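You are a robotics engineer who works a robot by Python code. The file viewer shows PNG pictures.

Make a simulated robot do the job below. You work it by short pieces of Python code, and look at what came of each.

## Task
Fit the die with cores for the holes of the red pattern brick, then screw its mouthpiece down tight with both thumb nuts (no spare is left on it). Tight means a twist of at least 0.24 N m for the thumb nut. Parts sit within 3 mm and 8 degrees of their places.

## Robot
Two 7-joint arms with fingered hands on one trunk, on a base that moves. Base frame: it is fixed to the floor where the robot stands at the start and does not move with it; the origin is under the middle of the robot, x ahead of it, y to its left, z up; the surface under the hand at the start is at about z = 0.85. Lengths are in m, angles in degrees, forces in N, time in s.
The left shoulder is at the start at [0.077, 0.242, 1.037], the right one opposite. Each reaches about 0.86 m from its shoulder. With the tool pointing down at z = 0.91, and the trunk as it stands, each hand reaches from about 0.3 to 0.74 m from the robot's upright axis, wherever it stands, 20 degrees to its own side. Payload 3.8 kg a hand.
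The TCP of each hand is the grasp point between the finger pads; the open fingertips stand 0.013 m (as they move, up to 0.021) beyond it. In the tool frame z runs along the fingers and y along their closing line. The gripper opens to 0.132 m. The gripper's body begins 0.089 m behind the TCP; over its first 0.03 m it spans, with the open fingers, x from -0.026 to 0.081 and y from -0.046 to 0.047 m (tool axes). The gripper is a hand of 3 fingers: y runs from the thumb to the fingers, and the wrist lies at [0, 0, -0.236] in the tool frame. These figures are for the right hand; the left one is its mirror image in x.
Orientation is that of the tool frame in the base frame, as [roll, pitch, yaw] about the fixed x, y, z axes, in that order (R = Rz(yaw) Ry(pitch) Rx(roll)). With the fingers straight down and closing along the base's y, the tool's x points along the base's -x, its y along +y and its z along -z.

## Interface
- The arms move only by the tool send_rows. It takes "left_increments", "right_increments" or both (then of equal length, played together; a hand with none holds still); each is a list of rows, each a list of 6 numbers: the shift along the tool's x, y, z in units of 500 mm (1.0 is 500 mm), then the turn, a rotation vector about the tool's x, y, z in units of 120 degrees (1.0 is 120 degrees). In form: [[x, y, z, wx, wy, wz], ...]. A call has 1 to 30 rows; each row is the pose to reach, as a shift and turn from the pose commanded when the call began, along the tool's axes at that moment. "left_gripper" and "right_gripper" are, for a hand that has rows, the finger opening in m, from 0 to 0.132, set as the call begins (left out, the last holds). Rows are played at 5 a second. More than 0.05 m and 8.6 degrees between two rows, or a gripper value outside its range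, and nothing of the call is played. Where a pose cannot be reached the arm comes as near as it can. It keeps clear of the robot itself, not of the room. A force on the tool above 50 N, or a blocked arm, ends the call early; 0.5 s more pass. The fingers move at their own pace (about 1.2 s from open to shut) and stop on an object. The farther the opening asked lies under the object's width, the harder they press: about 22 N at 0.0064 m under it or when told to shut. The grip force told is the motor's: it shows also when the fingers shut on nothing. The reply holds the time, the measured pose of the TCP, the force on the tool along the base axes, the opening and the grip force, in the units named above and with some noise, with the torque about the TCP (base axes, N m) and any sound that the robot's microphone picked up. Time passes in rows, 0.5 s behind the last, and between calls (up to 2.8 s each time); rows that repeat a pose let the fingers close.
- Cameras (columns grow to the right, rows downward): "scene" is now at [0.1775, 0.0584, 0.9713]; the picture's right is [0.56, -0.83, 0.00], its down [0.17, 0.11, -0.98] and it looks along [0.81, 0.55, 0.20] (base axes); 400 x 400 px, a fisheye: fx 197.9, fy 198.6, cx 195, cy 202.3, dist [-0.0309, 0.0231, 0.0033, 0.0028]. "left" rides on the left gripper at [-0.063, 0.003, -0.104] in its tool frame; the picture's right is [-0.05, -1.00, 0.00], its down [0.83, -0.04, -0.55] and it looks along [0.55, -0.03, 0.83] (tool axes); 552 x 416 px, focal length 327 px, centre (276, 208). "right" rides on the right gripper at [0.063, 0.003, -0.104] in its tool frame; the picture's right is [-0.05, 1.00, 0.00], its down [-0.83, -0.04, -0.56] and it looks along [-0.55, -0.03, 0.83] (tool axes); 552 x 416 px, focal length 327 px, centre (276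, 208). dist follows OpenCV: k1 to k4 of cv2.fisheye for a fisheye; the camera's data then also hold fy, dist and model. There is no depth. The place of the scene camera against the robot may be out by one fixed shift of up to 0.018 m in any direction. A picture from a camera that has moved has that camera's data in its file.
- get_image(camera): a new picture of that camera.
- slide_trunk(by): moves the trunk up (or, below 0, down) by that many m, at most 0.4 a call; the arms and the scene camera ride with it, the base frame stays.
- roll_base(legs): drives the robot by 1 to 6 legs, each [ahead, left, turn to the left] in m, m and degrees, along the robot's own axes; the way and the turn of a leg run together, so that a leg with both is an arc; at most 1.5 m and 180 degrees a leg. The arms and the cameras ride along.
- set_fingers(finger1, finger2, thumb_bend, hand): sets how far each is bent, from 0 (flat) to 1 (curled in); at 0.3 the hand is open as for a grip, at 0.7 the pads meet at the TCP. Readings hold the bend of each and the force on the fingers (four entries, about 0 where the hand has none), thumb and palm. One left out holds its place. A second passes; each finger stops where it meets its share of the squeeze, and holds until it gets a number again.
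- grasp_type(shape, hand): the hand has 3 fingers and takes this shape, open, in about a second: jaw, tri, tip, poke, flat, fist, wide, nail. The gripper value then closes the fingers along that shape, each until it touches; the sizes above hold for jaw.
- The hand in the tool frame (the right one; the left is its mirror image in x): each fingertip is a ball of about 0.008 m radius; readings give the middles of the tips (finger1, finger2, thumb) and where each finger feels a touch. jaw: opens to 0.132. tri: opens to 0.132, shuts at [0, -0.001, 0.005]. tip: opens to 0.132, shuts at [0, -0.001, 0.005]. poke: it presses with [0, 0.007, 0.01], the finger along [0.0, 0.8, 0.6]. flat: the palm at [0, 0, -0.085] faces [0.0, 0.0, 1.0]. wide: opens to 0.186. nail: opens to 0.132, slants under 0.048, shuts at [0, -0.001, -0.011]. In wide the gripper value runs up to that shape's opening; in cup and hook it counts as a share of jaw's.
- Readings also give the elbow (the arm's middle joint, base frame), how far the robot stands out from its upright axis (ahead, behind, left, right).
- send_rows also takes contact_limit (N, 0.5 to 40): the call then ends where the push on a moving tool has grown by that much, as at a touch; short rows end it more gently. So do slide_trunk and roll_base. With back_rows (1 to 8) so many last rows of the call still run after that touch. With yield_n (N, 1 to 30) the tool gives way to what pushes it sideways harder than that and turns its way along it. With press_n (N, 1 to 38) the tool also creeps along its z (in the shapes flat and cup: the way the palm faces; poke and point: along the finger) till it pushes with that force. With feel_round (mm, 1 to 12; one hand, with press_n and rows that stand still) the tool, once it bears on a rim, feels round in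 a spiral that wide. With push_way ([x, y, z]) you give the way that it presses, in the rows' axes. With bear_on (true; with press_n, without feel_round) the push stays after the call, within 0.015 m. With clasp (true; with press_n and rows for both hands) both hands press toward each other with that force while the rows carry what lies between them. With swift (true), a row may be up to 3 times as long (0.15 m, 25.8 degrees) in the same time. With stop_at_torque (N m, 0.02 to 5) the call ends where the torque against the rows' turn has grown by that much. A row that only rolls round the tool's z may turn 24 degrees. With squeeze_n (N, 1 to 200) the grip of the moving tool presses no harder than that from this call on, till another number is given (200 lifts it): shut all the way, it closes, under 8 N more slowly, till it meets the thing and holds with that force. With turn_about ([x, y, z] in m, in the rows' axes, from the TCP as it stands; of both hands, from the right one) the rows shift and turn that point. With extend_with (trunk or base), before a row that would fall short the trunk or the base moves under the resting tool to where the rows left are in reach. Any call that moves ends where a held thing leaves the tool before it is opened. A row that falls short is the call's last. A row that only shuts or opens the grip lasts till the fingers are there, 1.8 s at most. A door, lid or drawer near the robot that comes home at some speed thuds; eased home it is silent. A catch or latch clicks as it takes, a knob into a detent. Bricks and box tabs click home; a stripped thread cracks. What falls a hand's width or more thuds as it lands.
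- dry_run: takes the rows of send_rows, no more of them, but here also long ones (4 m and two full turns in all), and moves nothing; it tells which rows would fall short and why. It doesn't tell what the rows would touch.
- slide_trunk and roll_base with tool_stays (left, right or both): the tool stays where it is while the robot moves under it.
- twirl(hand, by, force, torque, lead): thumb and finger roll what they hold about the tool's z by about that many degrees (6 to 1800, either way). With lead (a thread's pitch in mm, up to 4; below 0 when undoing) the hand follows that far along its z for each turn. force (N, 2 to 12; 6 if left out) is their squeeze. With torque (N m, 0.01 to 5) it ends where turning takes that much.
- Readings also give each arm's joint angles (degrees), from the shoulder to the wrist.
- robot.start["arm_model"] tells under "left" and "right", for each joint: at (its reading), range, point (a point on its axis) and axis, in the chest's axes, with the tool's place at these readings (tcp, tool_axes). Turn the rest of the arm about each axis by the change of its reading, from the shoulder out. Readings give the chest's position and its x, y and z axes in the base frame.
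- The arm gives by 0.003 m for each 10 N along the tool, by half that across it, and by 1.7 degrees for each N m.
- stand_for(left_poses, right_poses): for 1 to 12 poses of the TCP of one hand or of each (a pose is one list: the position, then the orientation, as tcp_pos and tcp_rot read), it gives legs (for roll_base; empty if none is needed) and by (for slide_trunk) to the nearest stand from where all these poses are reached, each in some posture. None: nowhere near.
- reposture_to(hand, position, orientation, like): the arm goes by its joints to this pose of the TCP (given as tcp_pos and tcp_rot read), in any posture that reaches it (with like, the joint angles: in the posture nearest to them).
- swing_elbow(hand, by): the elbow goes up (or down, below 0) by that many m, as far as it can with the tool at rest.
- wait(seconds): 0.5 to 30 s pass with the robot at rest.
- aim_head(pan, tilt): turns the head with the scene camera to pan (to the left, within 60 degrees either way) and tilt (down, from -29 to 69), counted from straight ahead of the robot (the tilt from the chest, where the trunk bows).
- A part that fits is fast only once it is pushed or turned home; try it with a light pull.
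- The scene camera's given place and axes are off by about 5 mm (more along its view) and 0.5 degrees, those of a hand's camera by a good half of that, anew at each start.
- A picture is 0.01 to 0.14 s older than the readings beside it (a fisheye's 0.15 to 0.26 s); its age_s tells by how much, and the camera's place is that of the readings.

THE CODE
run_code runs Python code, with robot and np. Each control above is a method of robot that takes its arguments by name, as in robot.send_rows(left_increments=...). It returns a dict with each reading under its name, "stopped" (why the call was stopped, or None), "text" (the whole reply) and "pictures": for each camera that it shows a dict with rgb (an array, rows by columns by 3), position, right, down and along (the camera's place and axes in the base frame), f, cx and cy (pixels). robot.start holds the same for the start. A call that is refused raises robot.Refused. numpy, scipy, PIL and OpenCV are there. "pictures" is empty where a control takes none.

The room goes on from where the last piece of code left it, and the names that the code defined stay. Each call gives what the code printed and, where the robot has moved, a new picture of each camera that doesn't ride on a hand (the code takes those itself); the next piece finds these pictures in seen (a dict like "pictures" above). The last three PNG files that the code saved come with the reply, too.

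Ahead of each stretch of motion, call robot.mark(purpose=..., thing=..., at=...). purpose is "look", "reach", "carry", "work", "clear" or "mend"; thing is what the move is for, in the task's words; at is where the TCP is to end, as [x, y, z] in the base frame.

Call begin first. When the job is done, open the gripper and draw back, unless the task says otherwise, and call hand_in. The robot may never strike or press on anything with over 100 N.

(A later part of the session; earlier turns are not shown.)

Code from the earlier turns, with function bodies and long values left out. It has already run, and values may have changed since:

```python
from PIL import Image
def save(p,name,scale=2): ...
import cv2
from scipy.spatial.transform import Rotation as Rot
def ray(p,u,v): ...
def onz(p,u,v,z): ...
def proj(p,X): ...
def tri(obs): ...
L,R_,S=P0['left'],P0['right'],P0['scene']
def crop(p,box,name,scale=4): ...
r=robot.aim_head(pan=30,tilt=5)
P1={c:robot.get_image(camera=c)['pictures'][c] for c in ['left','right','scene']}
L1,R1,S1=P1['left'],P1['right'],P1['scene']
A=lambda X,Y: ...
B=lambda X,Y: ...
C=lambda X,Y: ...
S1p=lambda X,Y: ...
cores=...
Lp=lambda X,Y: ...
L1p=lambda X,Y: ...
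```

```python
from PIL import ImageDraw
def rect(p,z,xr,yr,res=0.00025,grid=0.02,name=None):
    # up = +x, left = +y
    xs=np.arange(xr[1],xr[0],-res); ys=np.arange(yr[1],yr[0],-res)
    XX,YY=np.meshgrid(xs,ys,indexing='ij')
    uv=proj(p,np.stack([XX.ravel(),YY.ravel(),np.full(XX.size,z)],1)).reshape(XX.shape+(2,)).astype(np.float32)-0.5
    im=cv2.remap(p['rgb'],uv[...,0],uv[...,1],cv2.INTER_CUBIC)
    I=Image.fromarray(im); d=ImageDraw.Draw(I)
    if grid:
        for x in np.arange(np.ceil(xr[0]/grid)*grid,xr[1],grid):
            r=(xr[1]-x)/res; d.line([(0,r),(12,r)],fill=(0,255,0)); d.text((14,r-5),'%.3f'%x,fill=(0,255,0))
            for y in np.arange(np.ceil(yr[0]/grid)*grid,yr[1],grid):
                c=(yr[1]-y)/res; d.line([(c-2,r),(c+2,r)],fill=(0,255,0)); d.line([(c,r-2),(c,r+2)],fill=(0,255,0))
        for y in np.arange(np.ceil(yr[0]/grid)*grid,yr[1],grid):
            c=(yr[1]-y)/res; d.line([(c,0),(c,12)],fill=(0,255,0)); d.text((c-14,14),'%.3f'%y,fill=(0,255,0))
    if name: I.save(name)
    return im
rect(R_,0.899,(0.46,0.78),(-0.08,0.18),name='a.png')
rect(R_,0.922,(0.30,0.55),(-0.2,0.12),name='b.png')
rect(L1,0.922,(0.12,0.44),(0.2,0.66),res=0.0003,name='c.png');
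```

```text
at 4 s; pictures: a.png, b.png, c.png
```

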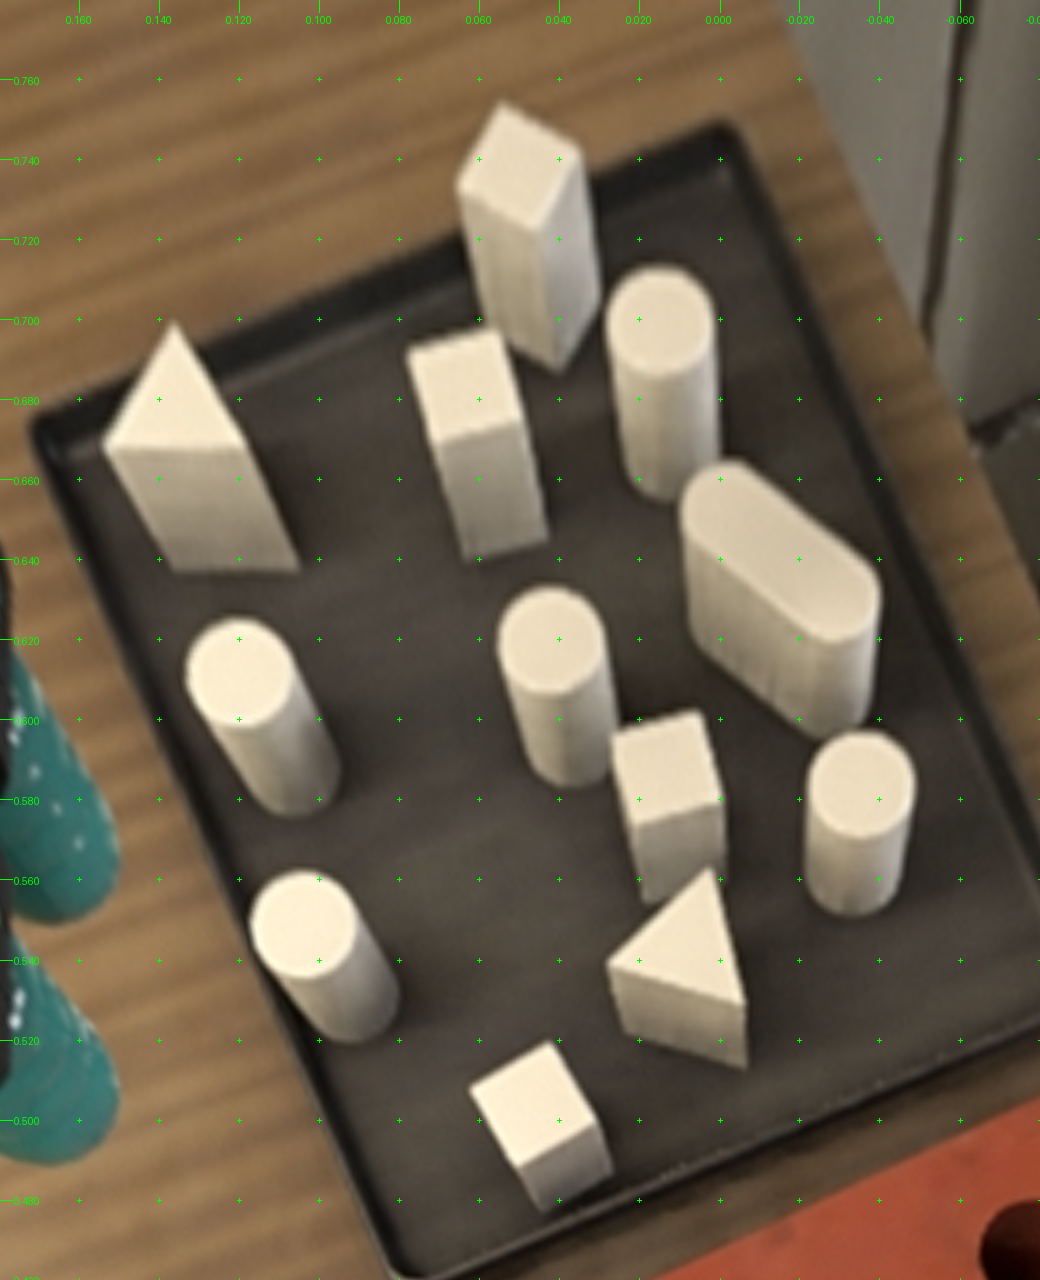

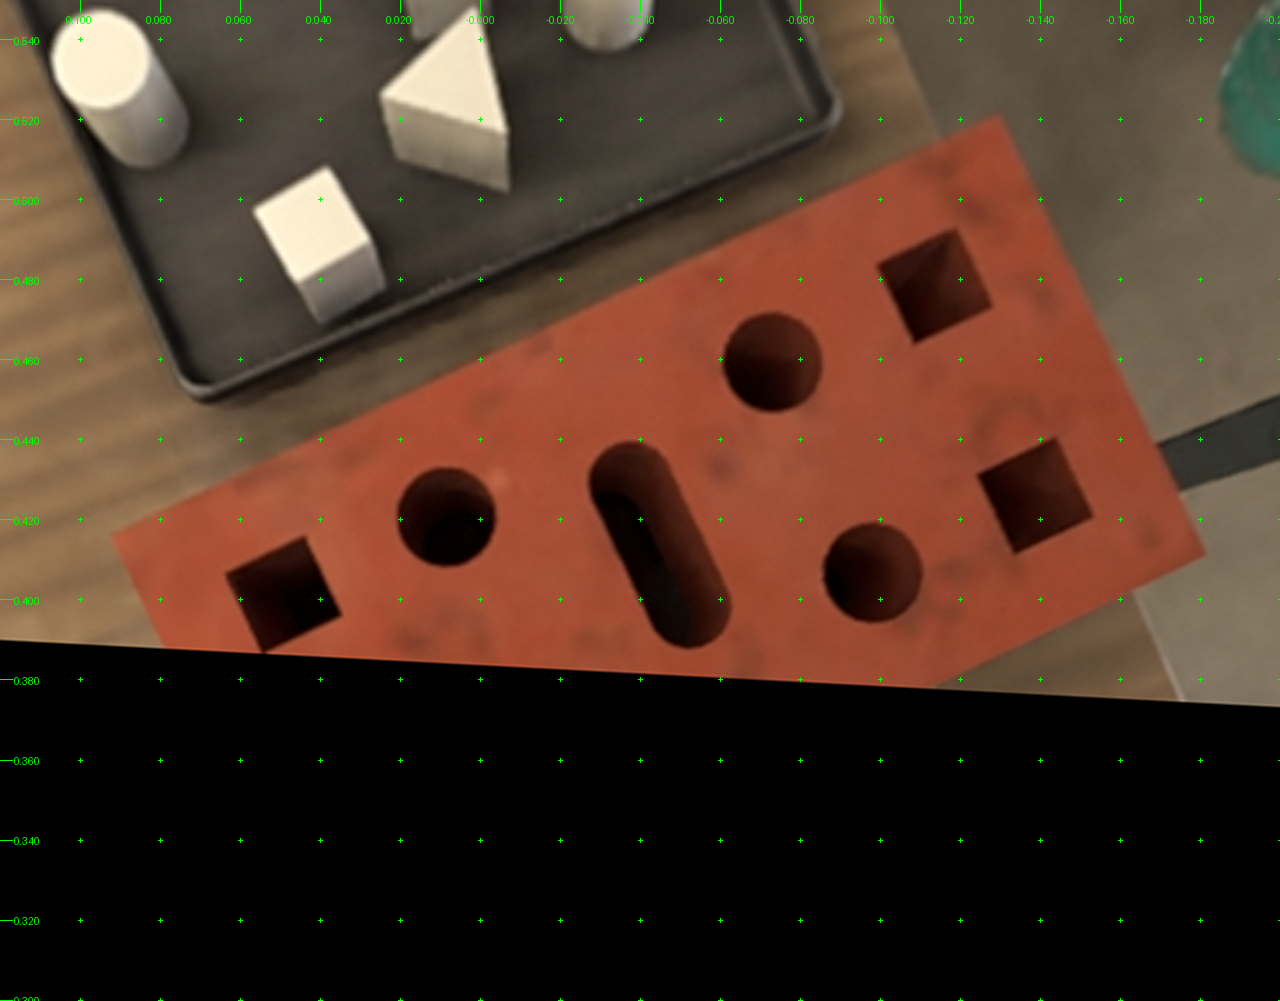

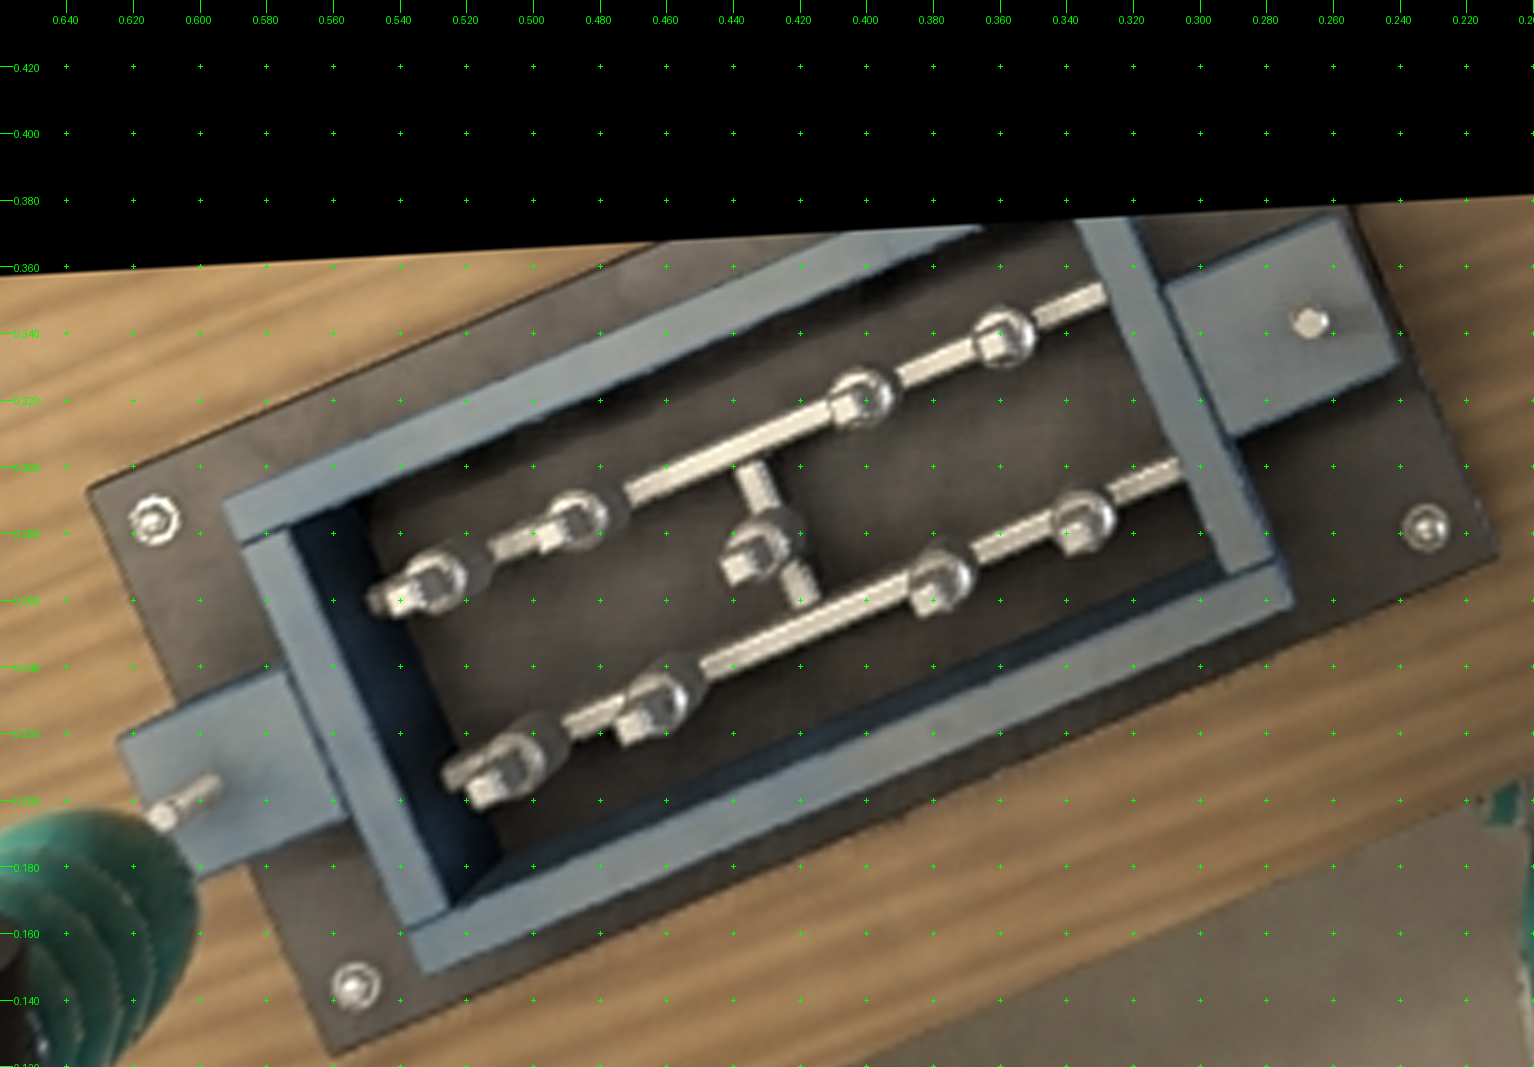

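```python
AM=robot.start['arm_model']
def fk_chest(h,q,allp=False):
    m=AM[h]; Rm=np.eye(3); t=np.zeros(3); pts=[]; axs=[]
    for i in range(7):
        p=np.array(m['point'][i]); a=np.array(m['axis'][i]); a=a/np.linalg.norm(a)
        pts.append(Rm@p+t); axs.append(Rm@a)
        Ri=Rot.from_rotvec(a*np.radians(q[i]-m['at'][i])).as_matrix()
        t=t+Rm@(p-Ri@p); Rm=Rm@Ri
    pos=Rm@np.array(m['tcp'])+t; Rt=Rm@np.array(m['tool_axes']).T
    return (pos,Rt,np.array(pts),np.array(axs)) if allp else (pos,Rt)
st=robot.get_image(camera='scene')
print(st.keys())
cp=np.array(r['chest position']); cR=np.array(r['chest axes']).T
for h in ['left','right']:
    pos,Rt=fk_chest(h,r[h+'_joint angles']); print(cp+cR@pos,r[h+'_tcp_pos'],Rot.from_matrix(cR@Rt).as_euler('xyz',degrees=True))
    pos,Rt,pts,axs=fk_chest(h,r[h+'_joint angles'],True); print(np.linalg.norm(np.diff(pts,axis=0),axis=1)); print(cp+pts@cR.T)
th=np.radians(23.4); Bm=np.array([[np.cos(th),np.sin(th)],[-np.sin(th),np.cos(th)]])
for X,Y in [(210,402),(640,258),(1100,108)]:
    w=onz(L1,X/2,Y/2,0.85); print('edge',w,Bm@w[:2])
for X,Y in [(635,640),(390,268),(215,5)]:
    w=onz(R1,X/2,Y/2,0.85); print('side edge',w,Bm@w[:2])
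print(proj(L1,S1['position'])*2,proj(L,S['position'])*2)
for nm,a,b in [('knee1',(690,305),(690,265)),('knee2',(830,300),(810,268)),('chest',(740,368),(735,338))]:
    print(nm,tri([Lp(*a),L1p(*b)]))
crop(L1,(290,80,552,330),'a.png',4)
```

```text
dict_keys(['stopped', 'text', 'taken', 'pictures'])
[0.3254 0.2952 1.3389] [0.3266, 0.2951, 1.342] [179.9857  -0.0668 179.9692]
[0.069  0.0967 0.2276 0.0997 0.2024 0.0549]
[[0.0083 0.174  1.1732]
 [0.008  0.243  1.1732]
 [0.0216 0.2954 1.2534]
 [0.0778 0.402  1.4465]
 [0.1569 0.3805 1.5033]
 [0.3256 0.2951 1.5753]
 [0.3256 0.2951 1.5204]]
[ 0.4388 -0.0158  1.2092] [0.4399, -0.0165, 1.2111] [-179.916    -0.0285 -179.9823]
[0.0691 0.0967 0.2276 0.0998 0.2023 0.055 ]
[[ 0.0083 -0.1738  1.1732]
 [ 0.0309 -0.2343  1.1975]
 [ 0.1209 -0.2507  1.2288]
 [ 0.3323 -0.2612  1.3125]
 [ 0.3844 -0.1904  1.3597]
 [ 0.4388 -0.0154  1.4456]
 [ 0.4388 -0.0155  1.3906]]
edge [-0.0094  0.6453  0.85  ] [0.2477 0.5959]
edge [0.1748 0.2038 0.85  ] [0.2414 0.1176]
edge [ 0.3236 -0.1616  0.85  ] [ 0.2328 -0.2768]
side edge [0.9867 0.0455 0.85  ] [ 0.9236 -0.3501]
side edge [ 0.5469 -0.1432  0.85  ] [ 0.445  -0.3487]
side edge [ 0.3776 -0.2169  0.85  ] [ 0.2604 -0.3491]
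[[933.3695 365.2819]] [[912.4132 404.6948]]
knee1 (array([0.0769, 0.1054, 0.5989]), [array([ 4.4, -0.3]), array([-3.9,  0.2])])
knee2 (array([-0.0166, -0.18  ,  0.3326]), [array([ 1.2, -0.7]), array([-1. ,  0.6])])
chest (array([-0.2581, -0.1379,  0.1346]), [array([ 2.1, -0.4]), array([-1.9,  0.4])])
at 4 s; pictures: a.png
```

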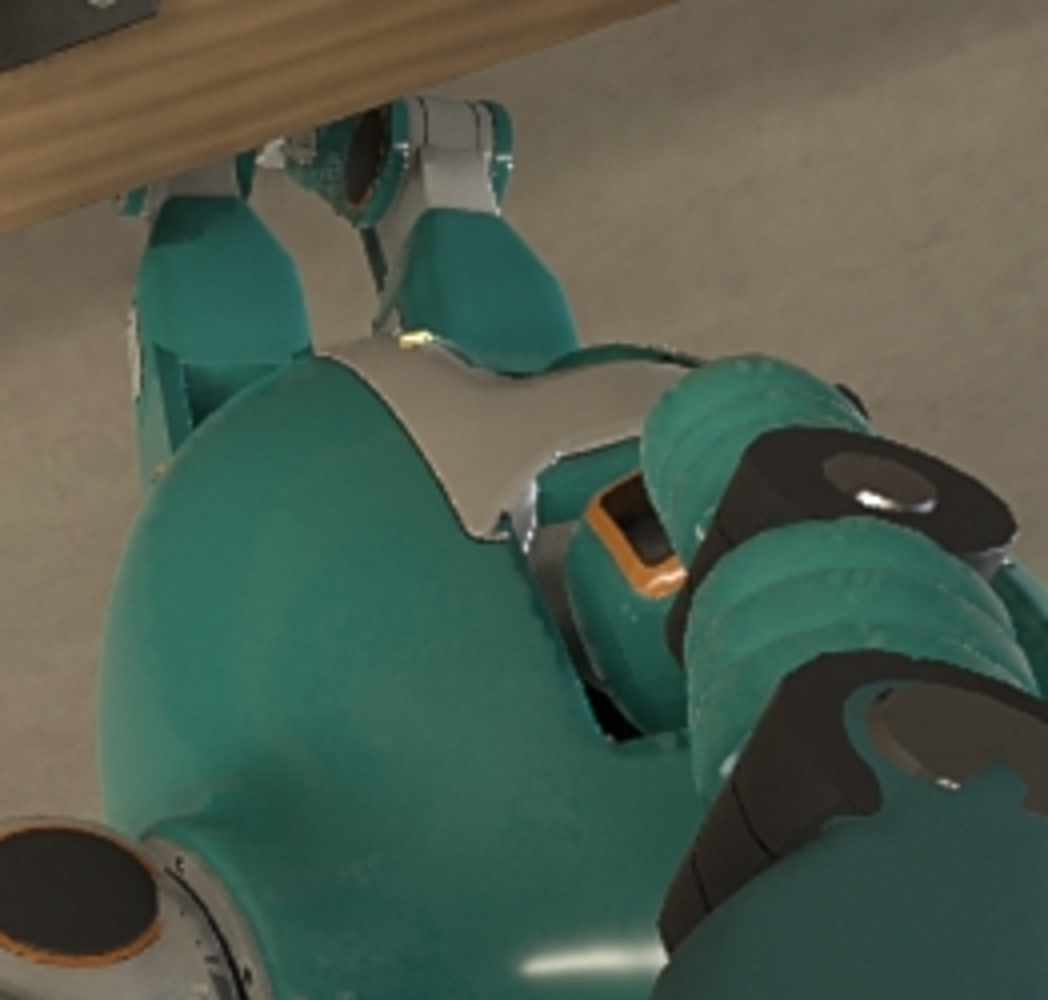

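```python
def dn(x,y,z,yaw): return [x,y,z,180,0,yaw]
pegs0=dict(fR2=(0.337,0.360),fR1=(0.319,0.404),fL1=(0.281,0.490),fL2=(0.262,0.534),nR2=(0.283,0.337),nR1=(0.265,0.380),nL1=(0.226,0.466),nL2=(0.207,0.510),c=(0.273,0.435))
poses=[dn(0.738,0.05,0.89,150),dn(0.738,0.05,0.97,150),dn(0.504,0.045,0.89,210),dn(0.642,-0.015,0.89,230),dn(0.262,0.534,0.95,-67),dn(0.262,0.534,1.0,-67),dn(0.207,0.51,0.95,-67),dn(0.283,0.337,0.95,-67),dn(0.273,0.435,0.95,203)]
o=robot.stand_for(right_poses=poses); print(o)
o=robot.stand_for(left_poses=poses); print(o)
o=robot.stand_for(right_poses=poses+[dn(0.80,0.285,0.86,203)]); print(o)
o=robot.stand_for(right_poses=[dn(0.80,0.285,0.86,203)]); print(o)
o=robot.stand_for(right_poses=[dn(0.90,0.285,0.86,203)]); print(o)
o=robot.stand_for(right_poses=[dn(1.0,0.33,0.86,203)]); print(o)
o=robot.stand_for(right_poses=[dn(1.1,0.37,0.86,203)]); print(o)
```

```text
{'stopped': None, 'text': 'legs: [[0.0, 0.15, 0.0], [0.0, 0.0, 60.0]]\nby: -0.1', 'legs': [[0.0, 0.15, 0.0], [0.0, 0.0, 60.0]], 'by': -0.1, 'pictures': {}}
{'stopped': None, 'text': 'legs: [[0.075, -0.075, 0.0], [0.0, 0.0, -30.0]]\nby: -0.1', 'legs': [[0.075, -0.075, 0.0], [0.0, 0.0, -30.0]], 'by': -0.1, 'pictures': {}}
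{'stopped': None, 'text': 'legs: [[0.0, 0.15, 0.0], [0.0, 0.0, 60.0]]\nby: -0.1', 'legs': [[0.0, 0.15, 0.0], [0.0, 0.0, 60.0]], 'by': -0.1, 'pictures': {}}
{'stopped': None, 'text': 'legs: [[0.075, 0.225, 0.0], [0.0, 0.0, 60.0]]\nby: 0.0', 'legs': [[0.075, 0.225, 0.0], [0.0, 0.0, 60.0]], 'by': 0.0, 'pictures': {}}
{'stopped': None, 'text': 'legs: None\nby: None', 'legs': None, 'by': None, 'pictures': {}}
{'stopped': None, 'text': 'legs: None\nby: None', 'legs': None, 'by': None, 'pictures': {}}
{'stopped': None, 'text': 'legs: None\nby: None', 'legs': None, 'by': None, 'pictures': {}}
at 4 s; pictures: scene
```

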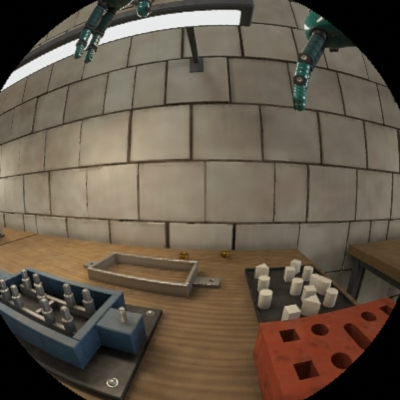

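```python
from scipy.optimize import least_squares
def Rtool(rpy): return Rot.from_euler('xyz',rpy,degrees=True).as_matrix()
def chest_for(bx,by,hd,up):  # up: 0 = start height, 1 = top
    pitch=np.radians(29.07+(9.05-29.07)*up); c=np.array([0.0478+(-0.0107-0.0478)*up,0,1.0487+(1.1763-1.0487)*up])
    Rz=Rot.from_euler('z',hd,degrees=True).as_matrix()
    return Rz@c+[bx,by,0], Rz@Rot.from_euler('y',pitch).as_matrix()
def ik(h,cp,cR,pos,Rt,q0,iters=60):
    rg=np.array(AM[h]['range']); mid=rg.mean(1); half=(rg[:,1]-rg[:,0])/2
    tp=cR.T@(np.array(pos)-cp); tR=cR.T@Rt; q=np.array(q0,float)
    for it in range(iters):
        p,Rr,pts,axs=fk_chest(h,q,True)
        e=np.r_[tp-p,0.3*Rot.from_matrix(tR@Rr.T).as_rotvec()]
        J=np.vstack([np.cross(axs,p-pts).T,0.3*axs.T])
        Ji=J.T@np.linalg.inv(J@J.T+1e-4*np.eye(6))
        g=-((q-mid)/half)**3*0.15*(it<iters-8)
        dq=Ji@e+(np.eye(7)-Ji@J)@g
        n=np.abs(dq).max(); dq*=min(1,0.3/max(n,1e-9))
        q=np.clip(q+np.degrees(dq),rg[:,0],rg[:,1])
    p,Rr=fk_chest(h,q); err=np.linalg.norm(tp-p)+0.3*np.linalg.norm(Rot.from_matrix(tR@Rr.T).as_rotvec())
    return q,err,np.minimum(q-rg[:,0],rg[:,1]-q)
print(onz(S1,1,237,0.85),onz(S,8,252,0.85))
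tests=dict(sq4=dn(0.738,0.05,0.89,150),sq1=dn(0.504,0.045,0.89,210),slot=dn(0.642,-0.015,0.89,230),fL2=dn(0.262,0.534,0.95,-67),nL2h=dn(0.207,0.51,1.02,-67),nR2=dn(0.283,0.337,0.95,-67),nR2h=dn(0.283,0.337,1.02,-67),c=dn(0.273,0.435,0.95,203),nut=dn(0.8,0.285,0.86,203),stR=dn(0.346,0.266,0.94,-67),stL=dn(0.198,0.608,0.94,-67))
for stand in [(0,0.15,60,0.2),(0,0.15,60,0.6),(0.0,0.18,50,0.5),(0.02,0.17,50,0.7),(-0.03,0.15,50,0.2),(0.03,0.2,45,1.0)]:
    cp,cR=chest_for(*stand); print(stand)
    for k,t in tests.items():
        q,e,m=ik('right',cp,cR,t[:3],Rtool(t[3:]),[60,40,-30,80,90,-90,0])
        print('  ',k,np.round(q),round(e,4),round(m.min()))
```

```text
[0.2599 1.3074 0.85  ] [0.2234 1.335  0.85  ]
(0, 0.15, 60, 0.2)
   sq4 [ -25.   83.   58.   82.   88. -100.  -19.] 0.0 15
   sq1 [ -44.   59.   79.  138.   97. -102.  -49.] 0.0 6
   slot [ -40.   65.   74.  106.   90. -102.  -95.] 0.0 13
   fL2 [121.  48. -72. 101. 103. -95. -63.] 0.0 20
   nL2h [130.  44. -68. 101. 111. -99. -54.] 0.0 16
   nR2 [116.  74. -61. 142. 114. -92. -47.] 0.0 2
   nR2h [124.  75. -56. 135. 125. -98. -49.] 0.0 9
   c [120.  62. -69. 123. 108. -92.  37.] 0.0 21
   nut [ 77.  85. -45.  51.  89. -93. -68.] 0.0 22
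   stR [ 87.  96. -33. 144. 118. -94. -63.] 0.0628 0
   stL [122.  30. -72.  80.  99. -96. -66.] 0.0 19
(0, 0.15, 60, 0.6)
   sq4 [-21.  86.  38.  79.  89. -91. -19.] 0.0 24
   sq1 [-44.  62.  61. 137.  87. -97. -48.] 0.0 7
   slot [-39.  67.  60. 104.  85. -97. -94.] 0.0 18
   fL2 [109.  44. -75.  97.  98. -90. -66.] 0.0 25
   nL2h [118.  42. -72. 100. 106. -93. -58.] 0.0 22
   nR2 [104.  71. -70. 141. 102. -86. -50.] 0.0 3
   nR2h [112.  73. -64. 137. 115. -92. -52.] 0.0 7
   c [108.  58. -75. 121. 100. -87.  34.] 0.0 23
   nut [ 70.  73. -43.  39.  82. -90. -73.] 0.0 25
   stR [ 79.  91. -48. 144. 103. -88. -64.] 0.0549 0
   stL [110.  26. -74.  75.  95. -92. -70.] 0.0 23
(0.0, 0.18, 50, 0.5)
   sq4 [  6. 100.   5.  75. 101. -84. -22.] 0.0 31
   sq1 [-36.  73.  58. 133.  90. -96. -49.] 0.0 11
   slot [-30.  79.  52. 100.  88. -96. -95.] 0.0 19
   fL2 [114.  36. -75.  95.  99. -91. -69.] 0.0 24
   nL2h [123.  34. -71.  98. 108. -94. -60.] 0.0 21
   nR2 [111.  64. -70. 139. 105. -86. -53.] 0.0 5
   nR2h [117.  66. -64. 134. 117. -92. -56.] 0.0 10
   c [114.  50. -75. 119. 102. -87.  31.] 0.0 25
   nut [ 85.  61. -46.  29.  74. -92. -79.] 0.0 23
   stR [ 94.  85. -58. 144. 105. -89. -68.] 0.0328 0
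   stL [116.  18. -73.  73.  96. -92. -72.] 0.0 23
(0.02, 0.17, 50, 0.7)
   sq4 [ 12.  99.  -8.  80. 100. -80. -18.] 0.0 35
   sq1 [-36.  76.  48. 136.  87. -92. -44.] 0.0 8
   slot [-30.  79.  45. 104.  87. -92. -91.] 0.0 23
   fL2 [109.  30. -76.  91.  97. -88. -69.] 0.0 27
   nL2h [118.  29. -73.  95. 105. -92. -61.] 0.0 23
   nR2 [106.  58. -75. 137.  99. -83. -51.] 0.0 7
   nR2h [113.  60. -69. 133. 112. -88. -54.] 0.0 11
   c [109.  44. -77. 116.  99. -85.  31.] 0.0 28
   nut [ 79.  58. -47.  32.  75. -90. -75.] 0.0 25
   stR [ 93.  78. -67. 144.  98. -85. -63.] 0.0223 0
   stL [111.  11. -73.  67.  93. -91. -75.] 0.0 24
(-0.03, 0.15, 50, 0.2)
   sq4 [ 29. 103.  -8.  69. 103. -89. -24.] 0.0 26
   sq1 [ -31.   78.   66.  128.   96. -100.  -48.] 0.0 15
   slot [ -25.   83.   58.   95.   91. -100.  -95.] 0.0 15
   fL2 [123.  37. -72.  89. 101. -96. -74.] 0.0 19
   nL2h [ 131.   35.  -68.   91.  109. -100.  -65.] 0.0 15
   nR2 [118.  67. -66. 133. 110. -92. -59.] 0.0 11
   nR2h [125.  67. -61. 127. 120. -99. -61.] 0.0 16
   c [121.  53. -71. 113. 106. -93.  25.] 0.0 22
   nut [105.  55. -42.   5.  61. -93. -90.] 0.0205 3
   stR [105.  87. -55. 140. 111. -93. -73.] 0.0 4
   stL [124.  18. -70.  66.  96. -97. -78.] 0.0 18
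(0.03, 0.2, 45, 1.0)
   sq4 [ 33.  90. -33.  76.  93. -80. -19.] 0.0 35
   sq1 [-33.  83.  30. 132.  82. -84. -46.] 0.0 12
   slot [-23.  87.  23. 100.  88. -82. -93.] 0.0 33
   fL2 [101.  24. -79.  90.  94. -85. -71.] 0.0 30
   nL2h [111.  23. -75.  96. 102. -87. -62.] 0.0 28
   nR2 [ 99.  52. -81. 136.  92. -80. -53.] 0.0 8
   nR2h [106.  55. -74. 135. 105. -84. -56.] 0.0 9
   c [101.  38. -81. 115.  94. -81.  30.] 0.0 29
   nut [ 82.  40. -44.   4.  66. -82. -90.] 0.0107 2
   stR [ 86.  71. -75. 144.  89. -82. -66.] 0.0067 0
   stL [103.   5. -76.  66.  91. -87. -76.] 0.0 28
at 4 s; pictures: none, as the robot has not moved
```

```python
print('lamp',tri([(S,251,62),(S1,250,25)]),tri([(S,203,67),(S1,189,27)]),tri([(S,210,104),(S1,196,65)]))
for stand in [(-0.02,0.14,55,1.0),(-0.01,0.14,52,1.0)]:
    cp,cR=chest_for(*stand); print(stand)
    for k,t in tests.items():
        q,e,m=ik('right',cp,cR,t[:3],Rtool(t[3:]),[60,40,-30,80,90,-90,0])
        print('  ',k,np.round(q),round(e,4),round(m.min()), cp+cR@fk_chest('right',q,True)[2][3])
```

```text
lamp (array([0.634 , 0.1348, 1.5447]), [array([ 0.9, -0.2]), array([-1.1,  0.1])]) (array([0.6054, 0.3109, 1.5873]), [array([0.4, 0.1]), array([-0.5, -0.1])]) (array([0.8355, 0.4173, 1.6055]), [array([0.2, 0. ]), array([-0.2, -0. ])])
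(-0.02, 0.14, 55, 1.0)
   sq4 [ 25.  90. -25.  66.  94. -81. -22.] 0.0 34 [ 0.4879 -0.1082  1.1698]
   sq1 [-35.  79.  34. 126.  82. -86. -45.] 0.0 18 [ 0.3992 -0.2341  1.151 ]
   slot [-27.  82.  30.  94.  86. -85. -93.] 0.0 30 [ 0.4199 -0.2135  1.1544]
   fL2 [ 97.  32. -76.  82.  92. -87. -78.] 0.0 28 [0.4073 0.2728 1.2001]
   nL2h [106.  32. -75.  89. 100. -90. -69.] 0.0 25 [0.3945 0.2769 1.252 ]
   nR2 [ 92.  62. -78. 129.  92. -82. -61.] 0.0 15 [0.4976 0.1324 1.2263]
   nR2h [100.  65. -73. 128. 104. -86. -63.] 0.0 16 [0.4927 0.124  1.268 ]
   c [ 96.  48. -79. 108.  94. -83.  22.] 0.0 32 [0.463  0.2063 1.2186]
   nut [ 79.  48. -44.   2.  67. -82. -90.] 0.0561 0 [0.479  0.1771 1.1526]
   stR [ 78.  79. -68. 137.  90. -83. -72.] 0.0 7 [0.5154 0.0222 1.2134]
   stL [ 99.  12. -72.  55.  87. -90. -85.] 0.0 25 [0.3123 0.3315 1.1793]
(-0.01, 0.14, 52, 1.0)
   sq4 [ 33.  88. -31.  68.  93. -82. -20.] 0.0 33 [ 0.4926 -0.1161  1.1671]
   sq1 [-30.  84.  28. 127.  83. -83. -43.] 0.0 17 [ 0.411  -0.2365  1.1665]
   slot [-23.  87.  22.  95.  89. -82. -91.] 0.0 33 [ 0.4274 -0.2191  1.1686]
   fL2 [ 98.  27. -76.  78.  92. -87. -79.] 0.0 28 [0.402  0.2699 1.1989]
   nL2h [107.  27. -75.  86. 100. -90. -70.] 0.0 25 [0.3898 0.2732 1.2511]
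   nR2 [ 95.  57. -79. 127.  93. -82. -61.] 0.0 17 [0.4975 0.1326 1.228 ]
   nR2h [102.  60. -74. 126. 104. -86. -63.] 0.0 18 [0.4926 0.124  1.2702]
   c [ 97.  43. -79. 106.  94. -83.  22.] 0.0 32 [0.4608 0.2045 1.2187]
   nut [ 81.  44. -47.   2.  68. -82. -88.] 0.0563 0 [0.4803 0.1711 1.1521]
   stR [ 83.  75. -72. 136.  90. -83. -72.] 0.0 8 [0.5192 0.0252 1.215 ]
   stL [100.   6. -71.  50.  86. -90. -87.] 0.0 25 [0.2997 0.3266 1.1781]
at 4 s; pictures: none, as the robot has not moved
```

```python
robot.mark(purpose="reach",thing="slot core (stand for tray and die)",at=[0.245,0.49,1.21])
th=np.radians(54); V=np.array([[np.sin(th),-(1-np.cos(th))],[1-np.cos(th),np.sin(th)]])/th
v=np.linalg.solve(V,[-0.018,0.138]); print(v)
r=robot.roll_base(legs=[[float(v[0]),float(v[1]),54]]); print(r['text'])
r=robot.aim_head(pan=-25,tilt=28); print(r['text'])
P2={c:robot.get_image(camera=c)['pictures'][c] for c in ['left','right','scene']}
for c in P2: save(P2[c],c+'.png',3 if c=='scene' else 2); print({k:v for k,v in P2[c].items() if k!='rgb'})
```

```text
[0.0484 0.1361]
clock: 6.8
left_tcp_pos: [-0.0512, 0.5778, 1.341]
left_tcp_rot: [180.0, 0.0, -127.6]
left_wrist_force: [0.5, 0.7, -0.5]
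left_ft_torque: [0.0, -0.02, -0.04]
left_width: 0.132
left_grasp_force: 0.2
left_shape: jaw
left_bend: [0.3, 0.3, 0.3]
left_finger forces: [0.0, 0.0, 0.0, 0.1, 0.0, 0.0]
left_fingertips: [[-0.0117, 0.0744, 0.0053], [0.0113, 0.074, 0.0052], [-0.0001, -0.0749, 0.0037]]
left_joint angles: [-0.7, 147.2, 39.4, 79.4, 146.2, -110.9, 116.8]
left_elbow: [-0.2866, 0.4453, 1.4481]
right_tcp_pos: [0.265, 0.478, 1.2097]
right_tcp_rot: [-180.0, 0.0, -127.6]
right_wrist_force: [-0.6, 0.2, 0.0]
right_ft_torque: [-0.01, 0.02, -0.01]
right_width: 0.1319
right_grasp_force: 0.0
right_shape: jaw
right_bend: [0.3, 0.3, 0.3]
right_finger forces: [0.1, 0.0, 0.0, 0.0, 0.1, 0.1]
right_fingertips: [[0.0119, 0.0733, 0.0054], [-0.0123, 0.0742, 0.0048], [-0.0002, -0.0755, 0.0038]]
right_joint angles: [114.5, 34.7, -55.3, 76.1, 104.6, -115.2, -17.3]
right_elbow: [0.3953, 0.2427, 1.313]
trunk travel left (down, up): [-0.474, 0.007]
robot x, y, heading: [-0.0184, 0.1441, 52.6]
stands out: [0.485, 0.28, 0.481, 0.335]
chest position: [-0.0231, 0.1305, 1.1779]
chest axes: [[0.6026, 0.7824, -0.1572], [-0.7923, 0.6102, -0.0003], [0.0957, 0.1247, 0.9876]]
head pan, tilt: [30.1, 5.0]
clock: 8.5
left_tcp_pos: [-0.0511, 0.5776, 1.3411]
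left_tcp_rot: [180.0, 0.0, -127.6]
left_wrist_force: [0.2, -0.5, 0.2]
left_ft_torque: [0.03, 0.0, -0.01]
left_width: 0.132
left_grasp_force: 0.0
left_shape: jaw
left_bend: [0.3, 0.3, 0.3]
left_finger forces: [0.0, 0.0, 0.0, 0.0, 0.1, 0.0]
left_fingertips: [[-0.0117, 0.0744, 0.0053], [0.0113, 0.074, 0.0052], [-0.0001, -0.0749, 0.0037]]
left_joint angles: [-0.7, 147.1, 39.4, 79.4, 146.2, -110.9, 116.8]
left_elbow: [-0.2866, 0.4453, 1.4481]
right_tcp_pos: [0.2652, 0.4779, 1.2097]
right_tcp_rot: [-180.0, 0.0, -127.6]
right_wrist_force: [0.7, 0.3, 0.4]
right_ft_torque: [-0.01, -0.02, 0.01]
right_width: 0.1319
right_grasp_force: 0.1
right_shape: jaw
right_bend: [0.3, 0.3, 0.3]
right_finger forces: [0.0, 0.0, 0.0, 0.0, 0.1, 0.1]
right_fingertips: [[0.0119, 0.0733, 0.0054], [-0.0123, 0.0742, 0.0048], [-0.0002, -0.0755, 0.0038]]
right_joint angles: [114.5, 34.7, -55.3, 76.1, 104.6, -115.2, -17.3]
right_elbow: [0.3953, 0.2427, 1.313]
trunk travel left (down, up): [-0.474, 0.007]
robot x, y, heading: [-0.0184, 0.1442, 52.6]
stands out: [0.485, 0.28, 0.481, 0.335]
chest position: [-0.0229, 0.1304, 1.1779]
chest axes: [[0.6024, 0.7826, -0.1571], [-0.7924, 0.61, 0.0], [0.0959, 0.1245, 0.9876]]
head pan, tilt: [-24.9, 28.0]
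{'position': array([-0.0172,  0.6278,  1.4435]), 'right': array([ 0.8235, -0.5673,  0.0019]), 'down': array([-0.4731, -0.6847,  0.5545]), 'along': array([-0.3133, -0.4575, -0.8322]), 'f': 327.2, 'cx': 276.0, 'cy': 208.0, 'age_s': 0.027}
{'position': array([0.2234, 0.4284, 1.3149]), 'right': array([-0.7591,  0.6509, -0.0016]), 'down': array([0.5404, 0.6315, 0.556 ]), 'along': array([ 0.3629,  0.4212, -0.8312]), 'f': 327.2, 'cx': 276.0, 'cy': 208.0, 'age_s': 0.025}
{'position': array([0.1478, 0.2757, 1.0515]), 'right': array([ 0.4614, -0.8872,  0.    ]), 'down': array([-0.4163, -0.2165, -0.8831]), 'along': array([ 0.7835,  0.4074, -0.4692]), 'f': 197.9, 'cx': 195.0, 'cy': 202.3, 'fy': 198.6, 'dist': array([-0.0309,  0.0231,  0.0033,  0.0028]), 'model': 'fisheye', 'age_s': 0.224}
at 8 s; pictures: scene, left.png, right.png, scene.png
```

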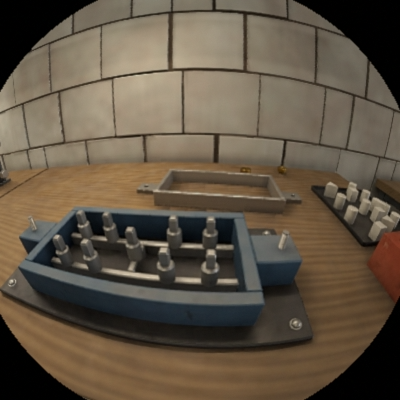

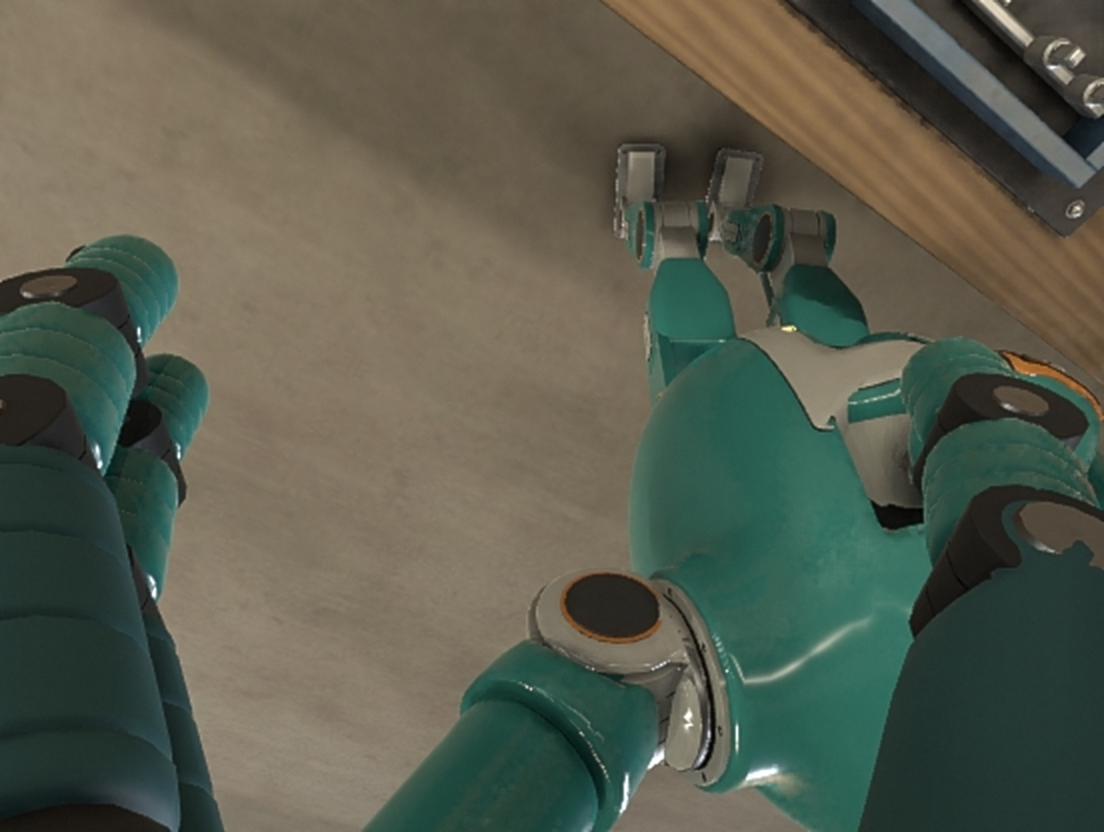

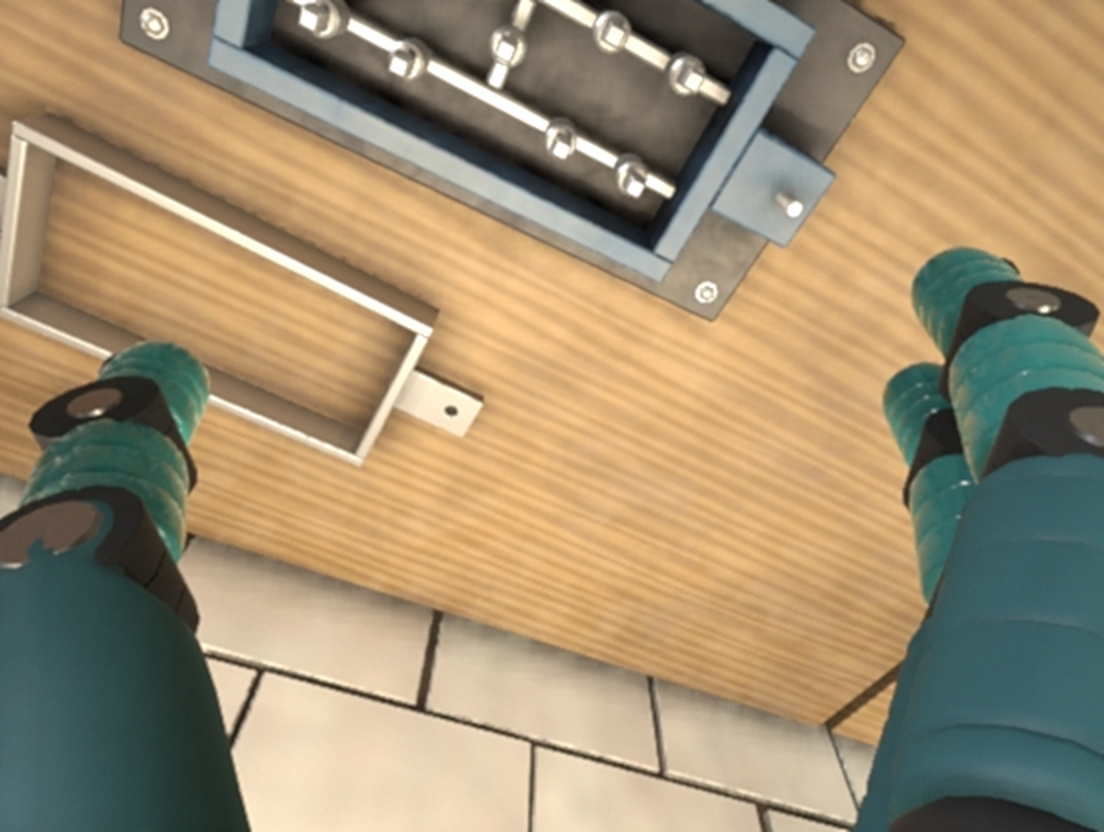

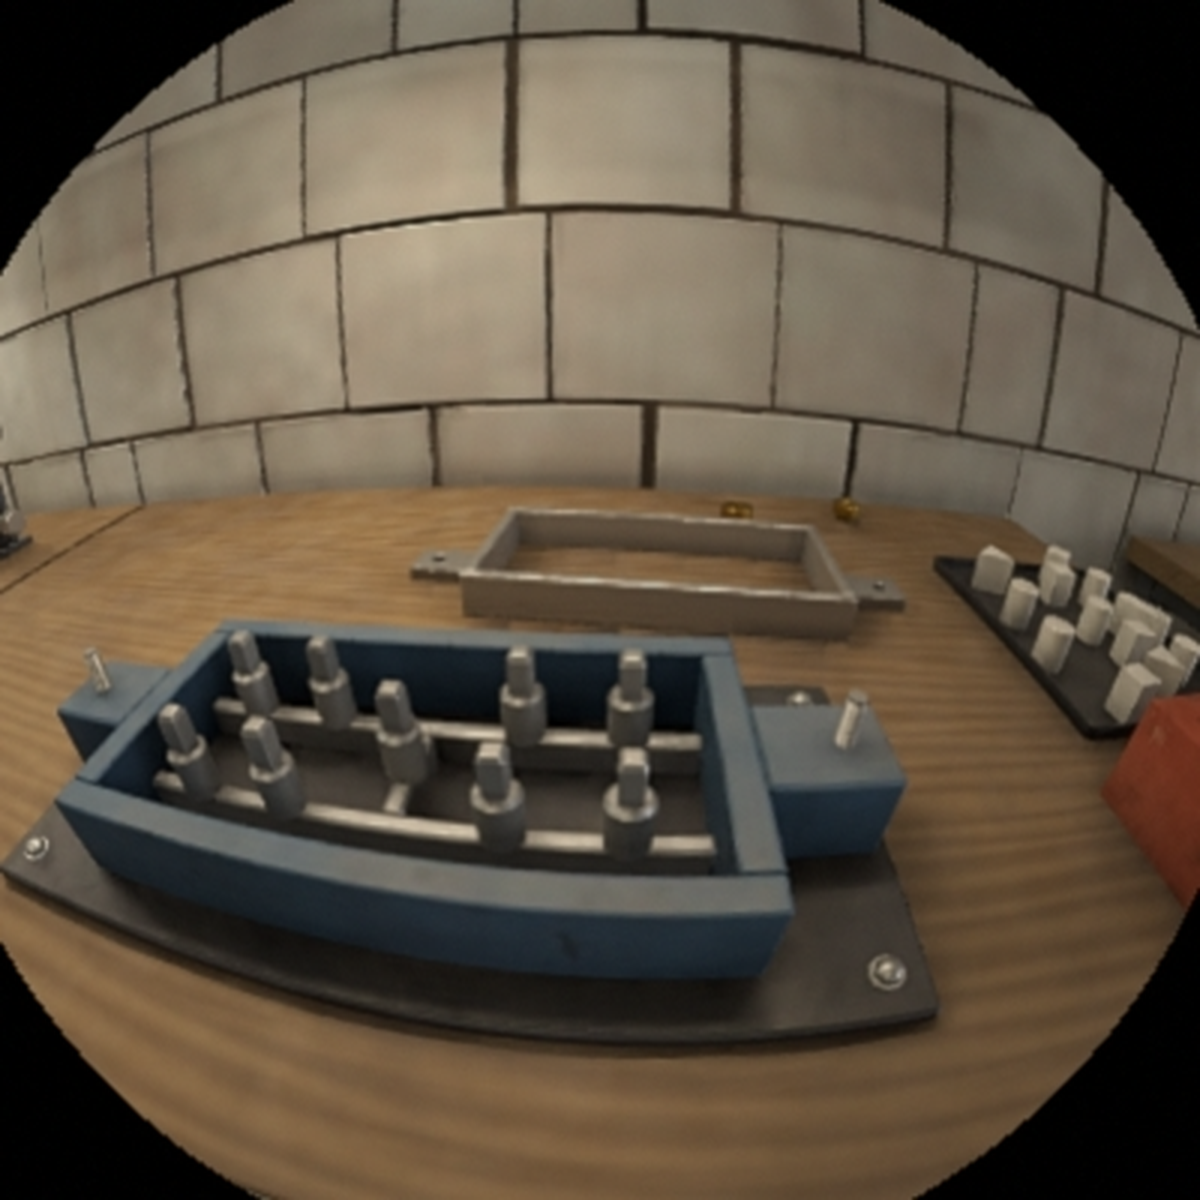

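```python
import pickle
SH={}
def shot(cam,n=6,key=None):
    ps=[robot.get_image(camera=cam)['pictures'][cam] for _ in range(n)]
    p=dict(ps[0]); p['rgb']=np.clip(np.mean([q['rgb'].astype(np.float32) for q in ps],0)+0.5,0,255).astype(np.uint8)
    p['position']=np.mean([q['position'] for q in ps],0)
    M=np.mean([np.stack([q['right'],q['down'],q['along']],1) for q in ps],0); U,_,Vt=np.linalg.svd(M); M=U@Vt
    p['right'],p['down'],p['along']=M.T; p['cam']=cam; p['sd']=np.std([q['position'] for q in ps],0)
    if key: SH[key]=p
    return p
for k,p,c in [('R0',R_,'right'),('R1',R1,'right'),('L0',L,'left'),('L1',L1,'left'),('S0',S,'scene'),('S1',S1,'scene')]: p['cam']=c; SH[k]=p
R2=shot('right',8,'R2'); S2=shot('scene',8,'S2'); print(R2['sd'],S2['sd'])
last=r
def pose(h='right',rr=None):
    rr=rr or last
    return np.array(rr[h+'_tcp_pos']),Rtool(rr[h+'_tcp_rot'])
def Rd(yaw): return Rtool([180,0,yaw])
def mkrows(p0,R0,Ps,Rs):
    return [list(map(float,np.r_[R0.T@(p-p0)/0.5,np.degrees(Rot.from_matrix(R0.T@R).as_rotvec())/120])) for p,R in zip(Ps,Rs)]
def path(p0,R0,wps,R1=None,v=0.04,w=7.5,rad=0.04,rot_span=(0,1),nmin=2,acc=0.014):
    """positions through waypoints with rounded corners; orientation slerp within rot_span of the length"""
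    pts=[np.array(p0,float)]+[np.array(x,float) for x in wps]
    dense=[pts[0]]
    for i in range(1,len(pts)-1):
        a,b,c=pts[i-1],pts[i],pts[i+1]; la=np.linalg.norm(b-a); lc=np.linalg.norm(c-b)
        ra=min(rad,la*0.5); rc=min(rad,lc*0.5); s=b+(a-b)/la*ra; e=b+(c-b)/lc*rc
        for t in np.linspace(0,1,20): dense.append((1-t)**2*s+2*t*(1-t)*b+t*t*e)
    dense.append(pts[-1]); dense=np.array(dense)
    sl=np.r_[0,np.cumsum(np.linalg.norm(np.diff(dense,axis=0),axis=1))]; Ltot=max(sl[-1],1e-6)
    rv=Rot.from_matrix(R0.T@(R1 if R1 is not None else R0)).as_rotvec(); ang=np.degrees(np.linalg.norm(rv))
    u=np.linspace(0,1,401); s=u*Ltot
    P=np.stack([np.interp(s,sl,dense[:,i]) for i in range(3)],1)
    f=np.clip((u-rot_span[0])/(rot_span[1]-rot_span[0]),0,1); f=0.5*f+0.5*(3*f*f-2*f**3)
    sp=np.minimum(v,np.sqrt(2*acc*np.minimum(s,Ltot-s)+0.003**2))
    dt=np.maximum(np.diff(s)/((sp[1:]+sp[:-1])/2),np.diff(f)*ang/w); T=np.r_[0,np.cumsum(dt)]
    n=max(nmin,int(np.ceil(T[-1]))); tt=np.linspace(0,T[-1],n+1)[1:]
    Ps=np.stack([np.interp(tt,T,P[:,i]) for i in range(3)],1); fs=np.interp(tt,T,f)
    return Ps,[R0@Rot.from_rotvec(rv*x).as_matrix() for x in fs]
def brief(rr,h='right'):
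    return ' | '.join('%s %s'%(k,rr.get(h+'_'+k)) for k in ['tcp_pos','tcp_rot','wrist_force','ft_torque','width','grasp_force','finger forces','joint angles'])+' | t=%s stopped=%s'%(rr.get('clock'),rr['stopped'])
def extra(rr):
    return [l for l in rr['text'].split('\n') if not any(l.startswith(k) for k in ['left_','right_','clock','trunk travel','robot x','stands out','chest ','head pan'])]
def send(rows,h='right',grip=None,quiet=False,**kw):
    global last
    a={h+'_increments':rows}
    if grip is not None: a[h+'_gripper']=grip
    last=robot.send_rows(**a,**kw)
    if not quiet: print(brief(last,h)); e=extra(last); print(*e) if e else None
    return last
def go(wps,R1=None,h='right',grip=None,hold=0,dry=False,kw={},**pk):
    p0,R0=pose(h); Ps,Rs=path(p0,R0,wps,R1,**pk); rows=mkrows(p0,R0,Ps,Rs); rows+= [rows[-1]]*hold
    if dry: print(len(rows),robot.dry_run(**{h+'_increments':rows})['text']); return rows
    return send(rows,h,grip,**kw)
crop(R2,(50,0,470,170),'a.png',4)
crop(S2,(10,195,320,300),'b.png',5)
rect(R2,0.93,(0.16,0.42),(0.22,0.66),res=0.0003,name='c.png');
```

```text
[0. 0. 0.] [0. 0. 0.]
at 8 s; pictures: a.png, b.png, c.png
```

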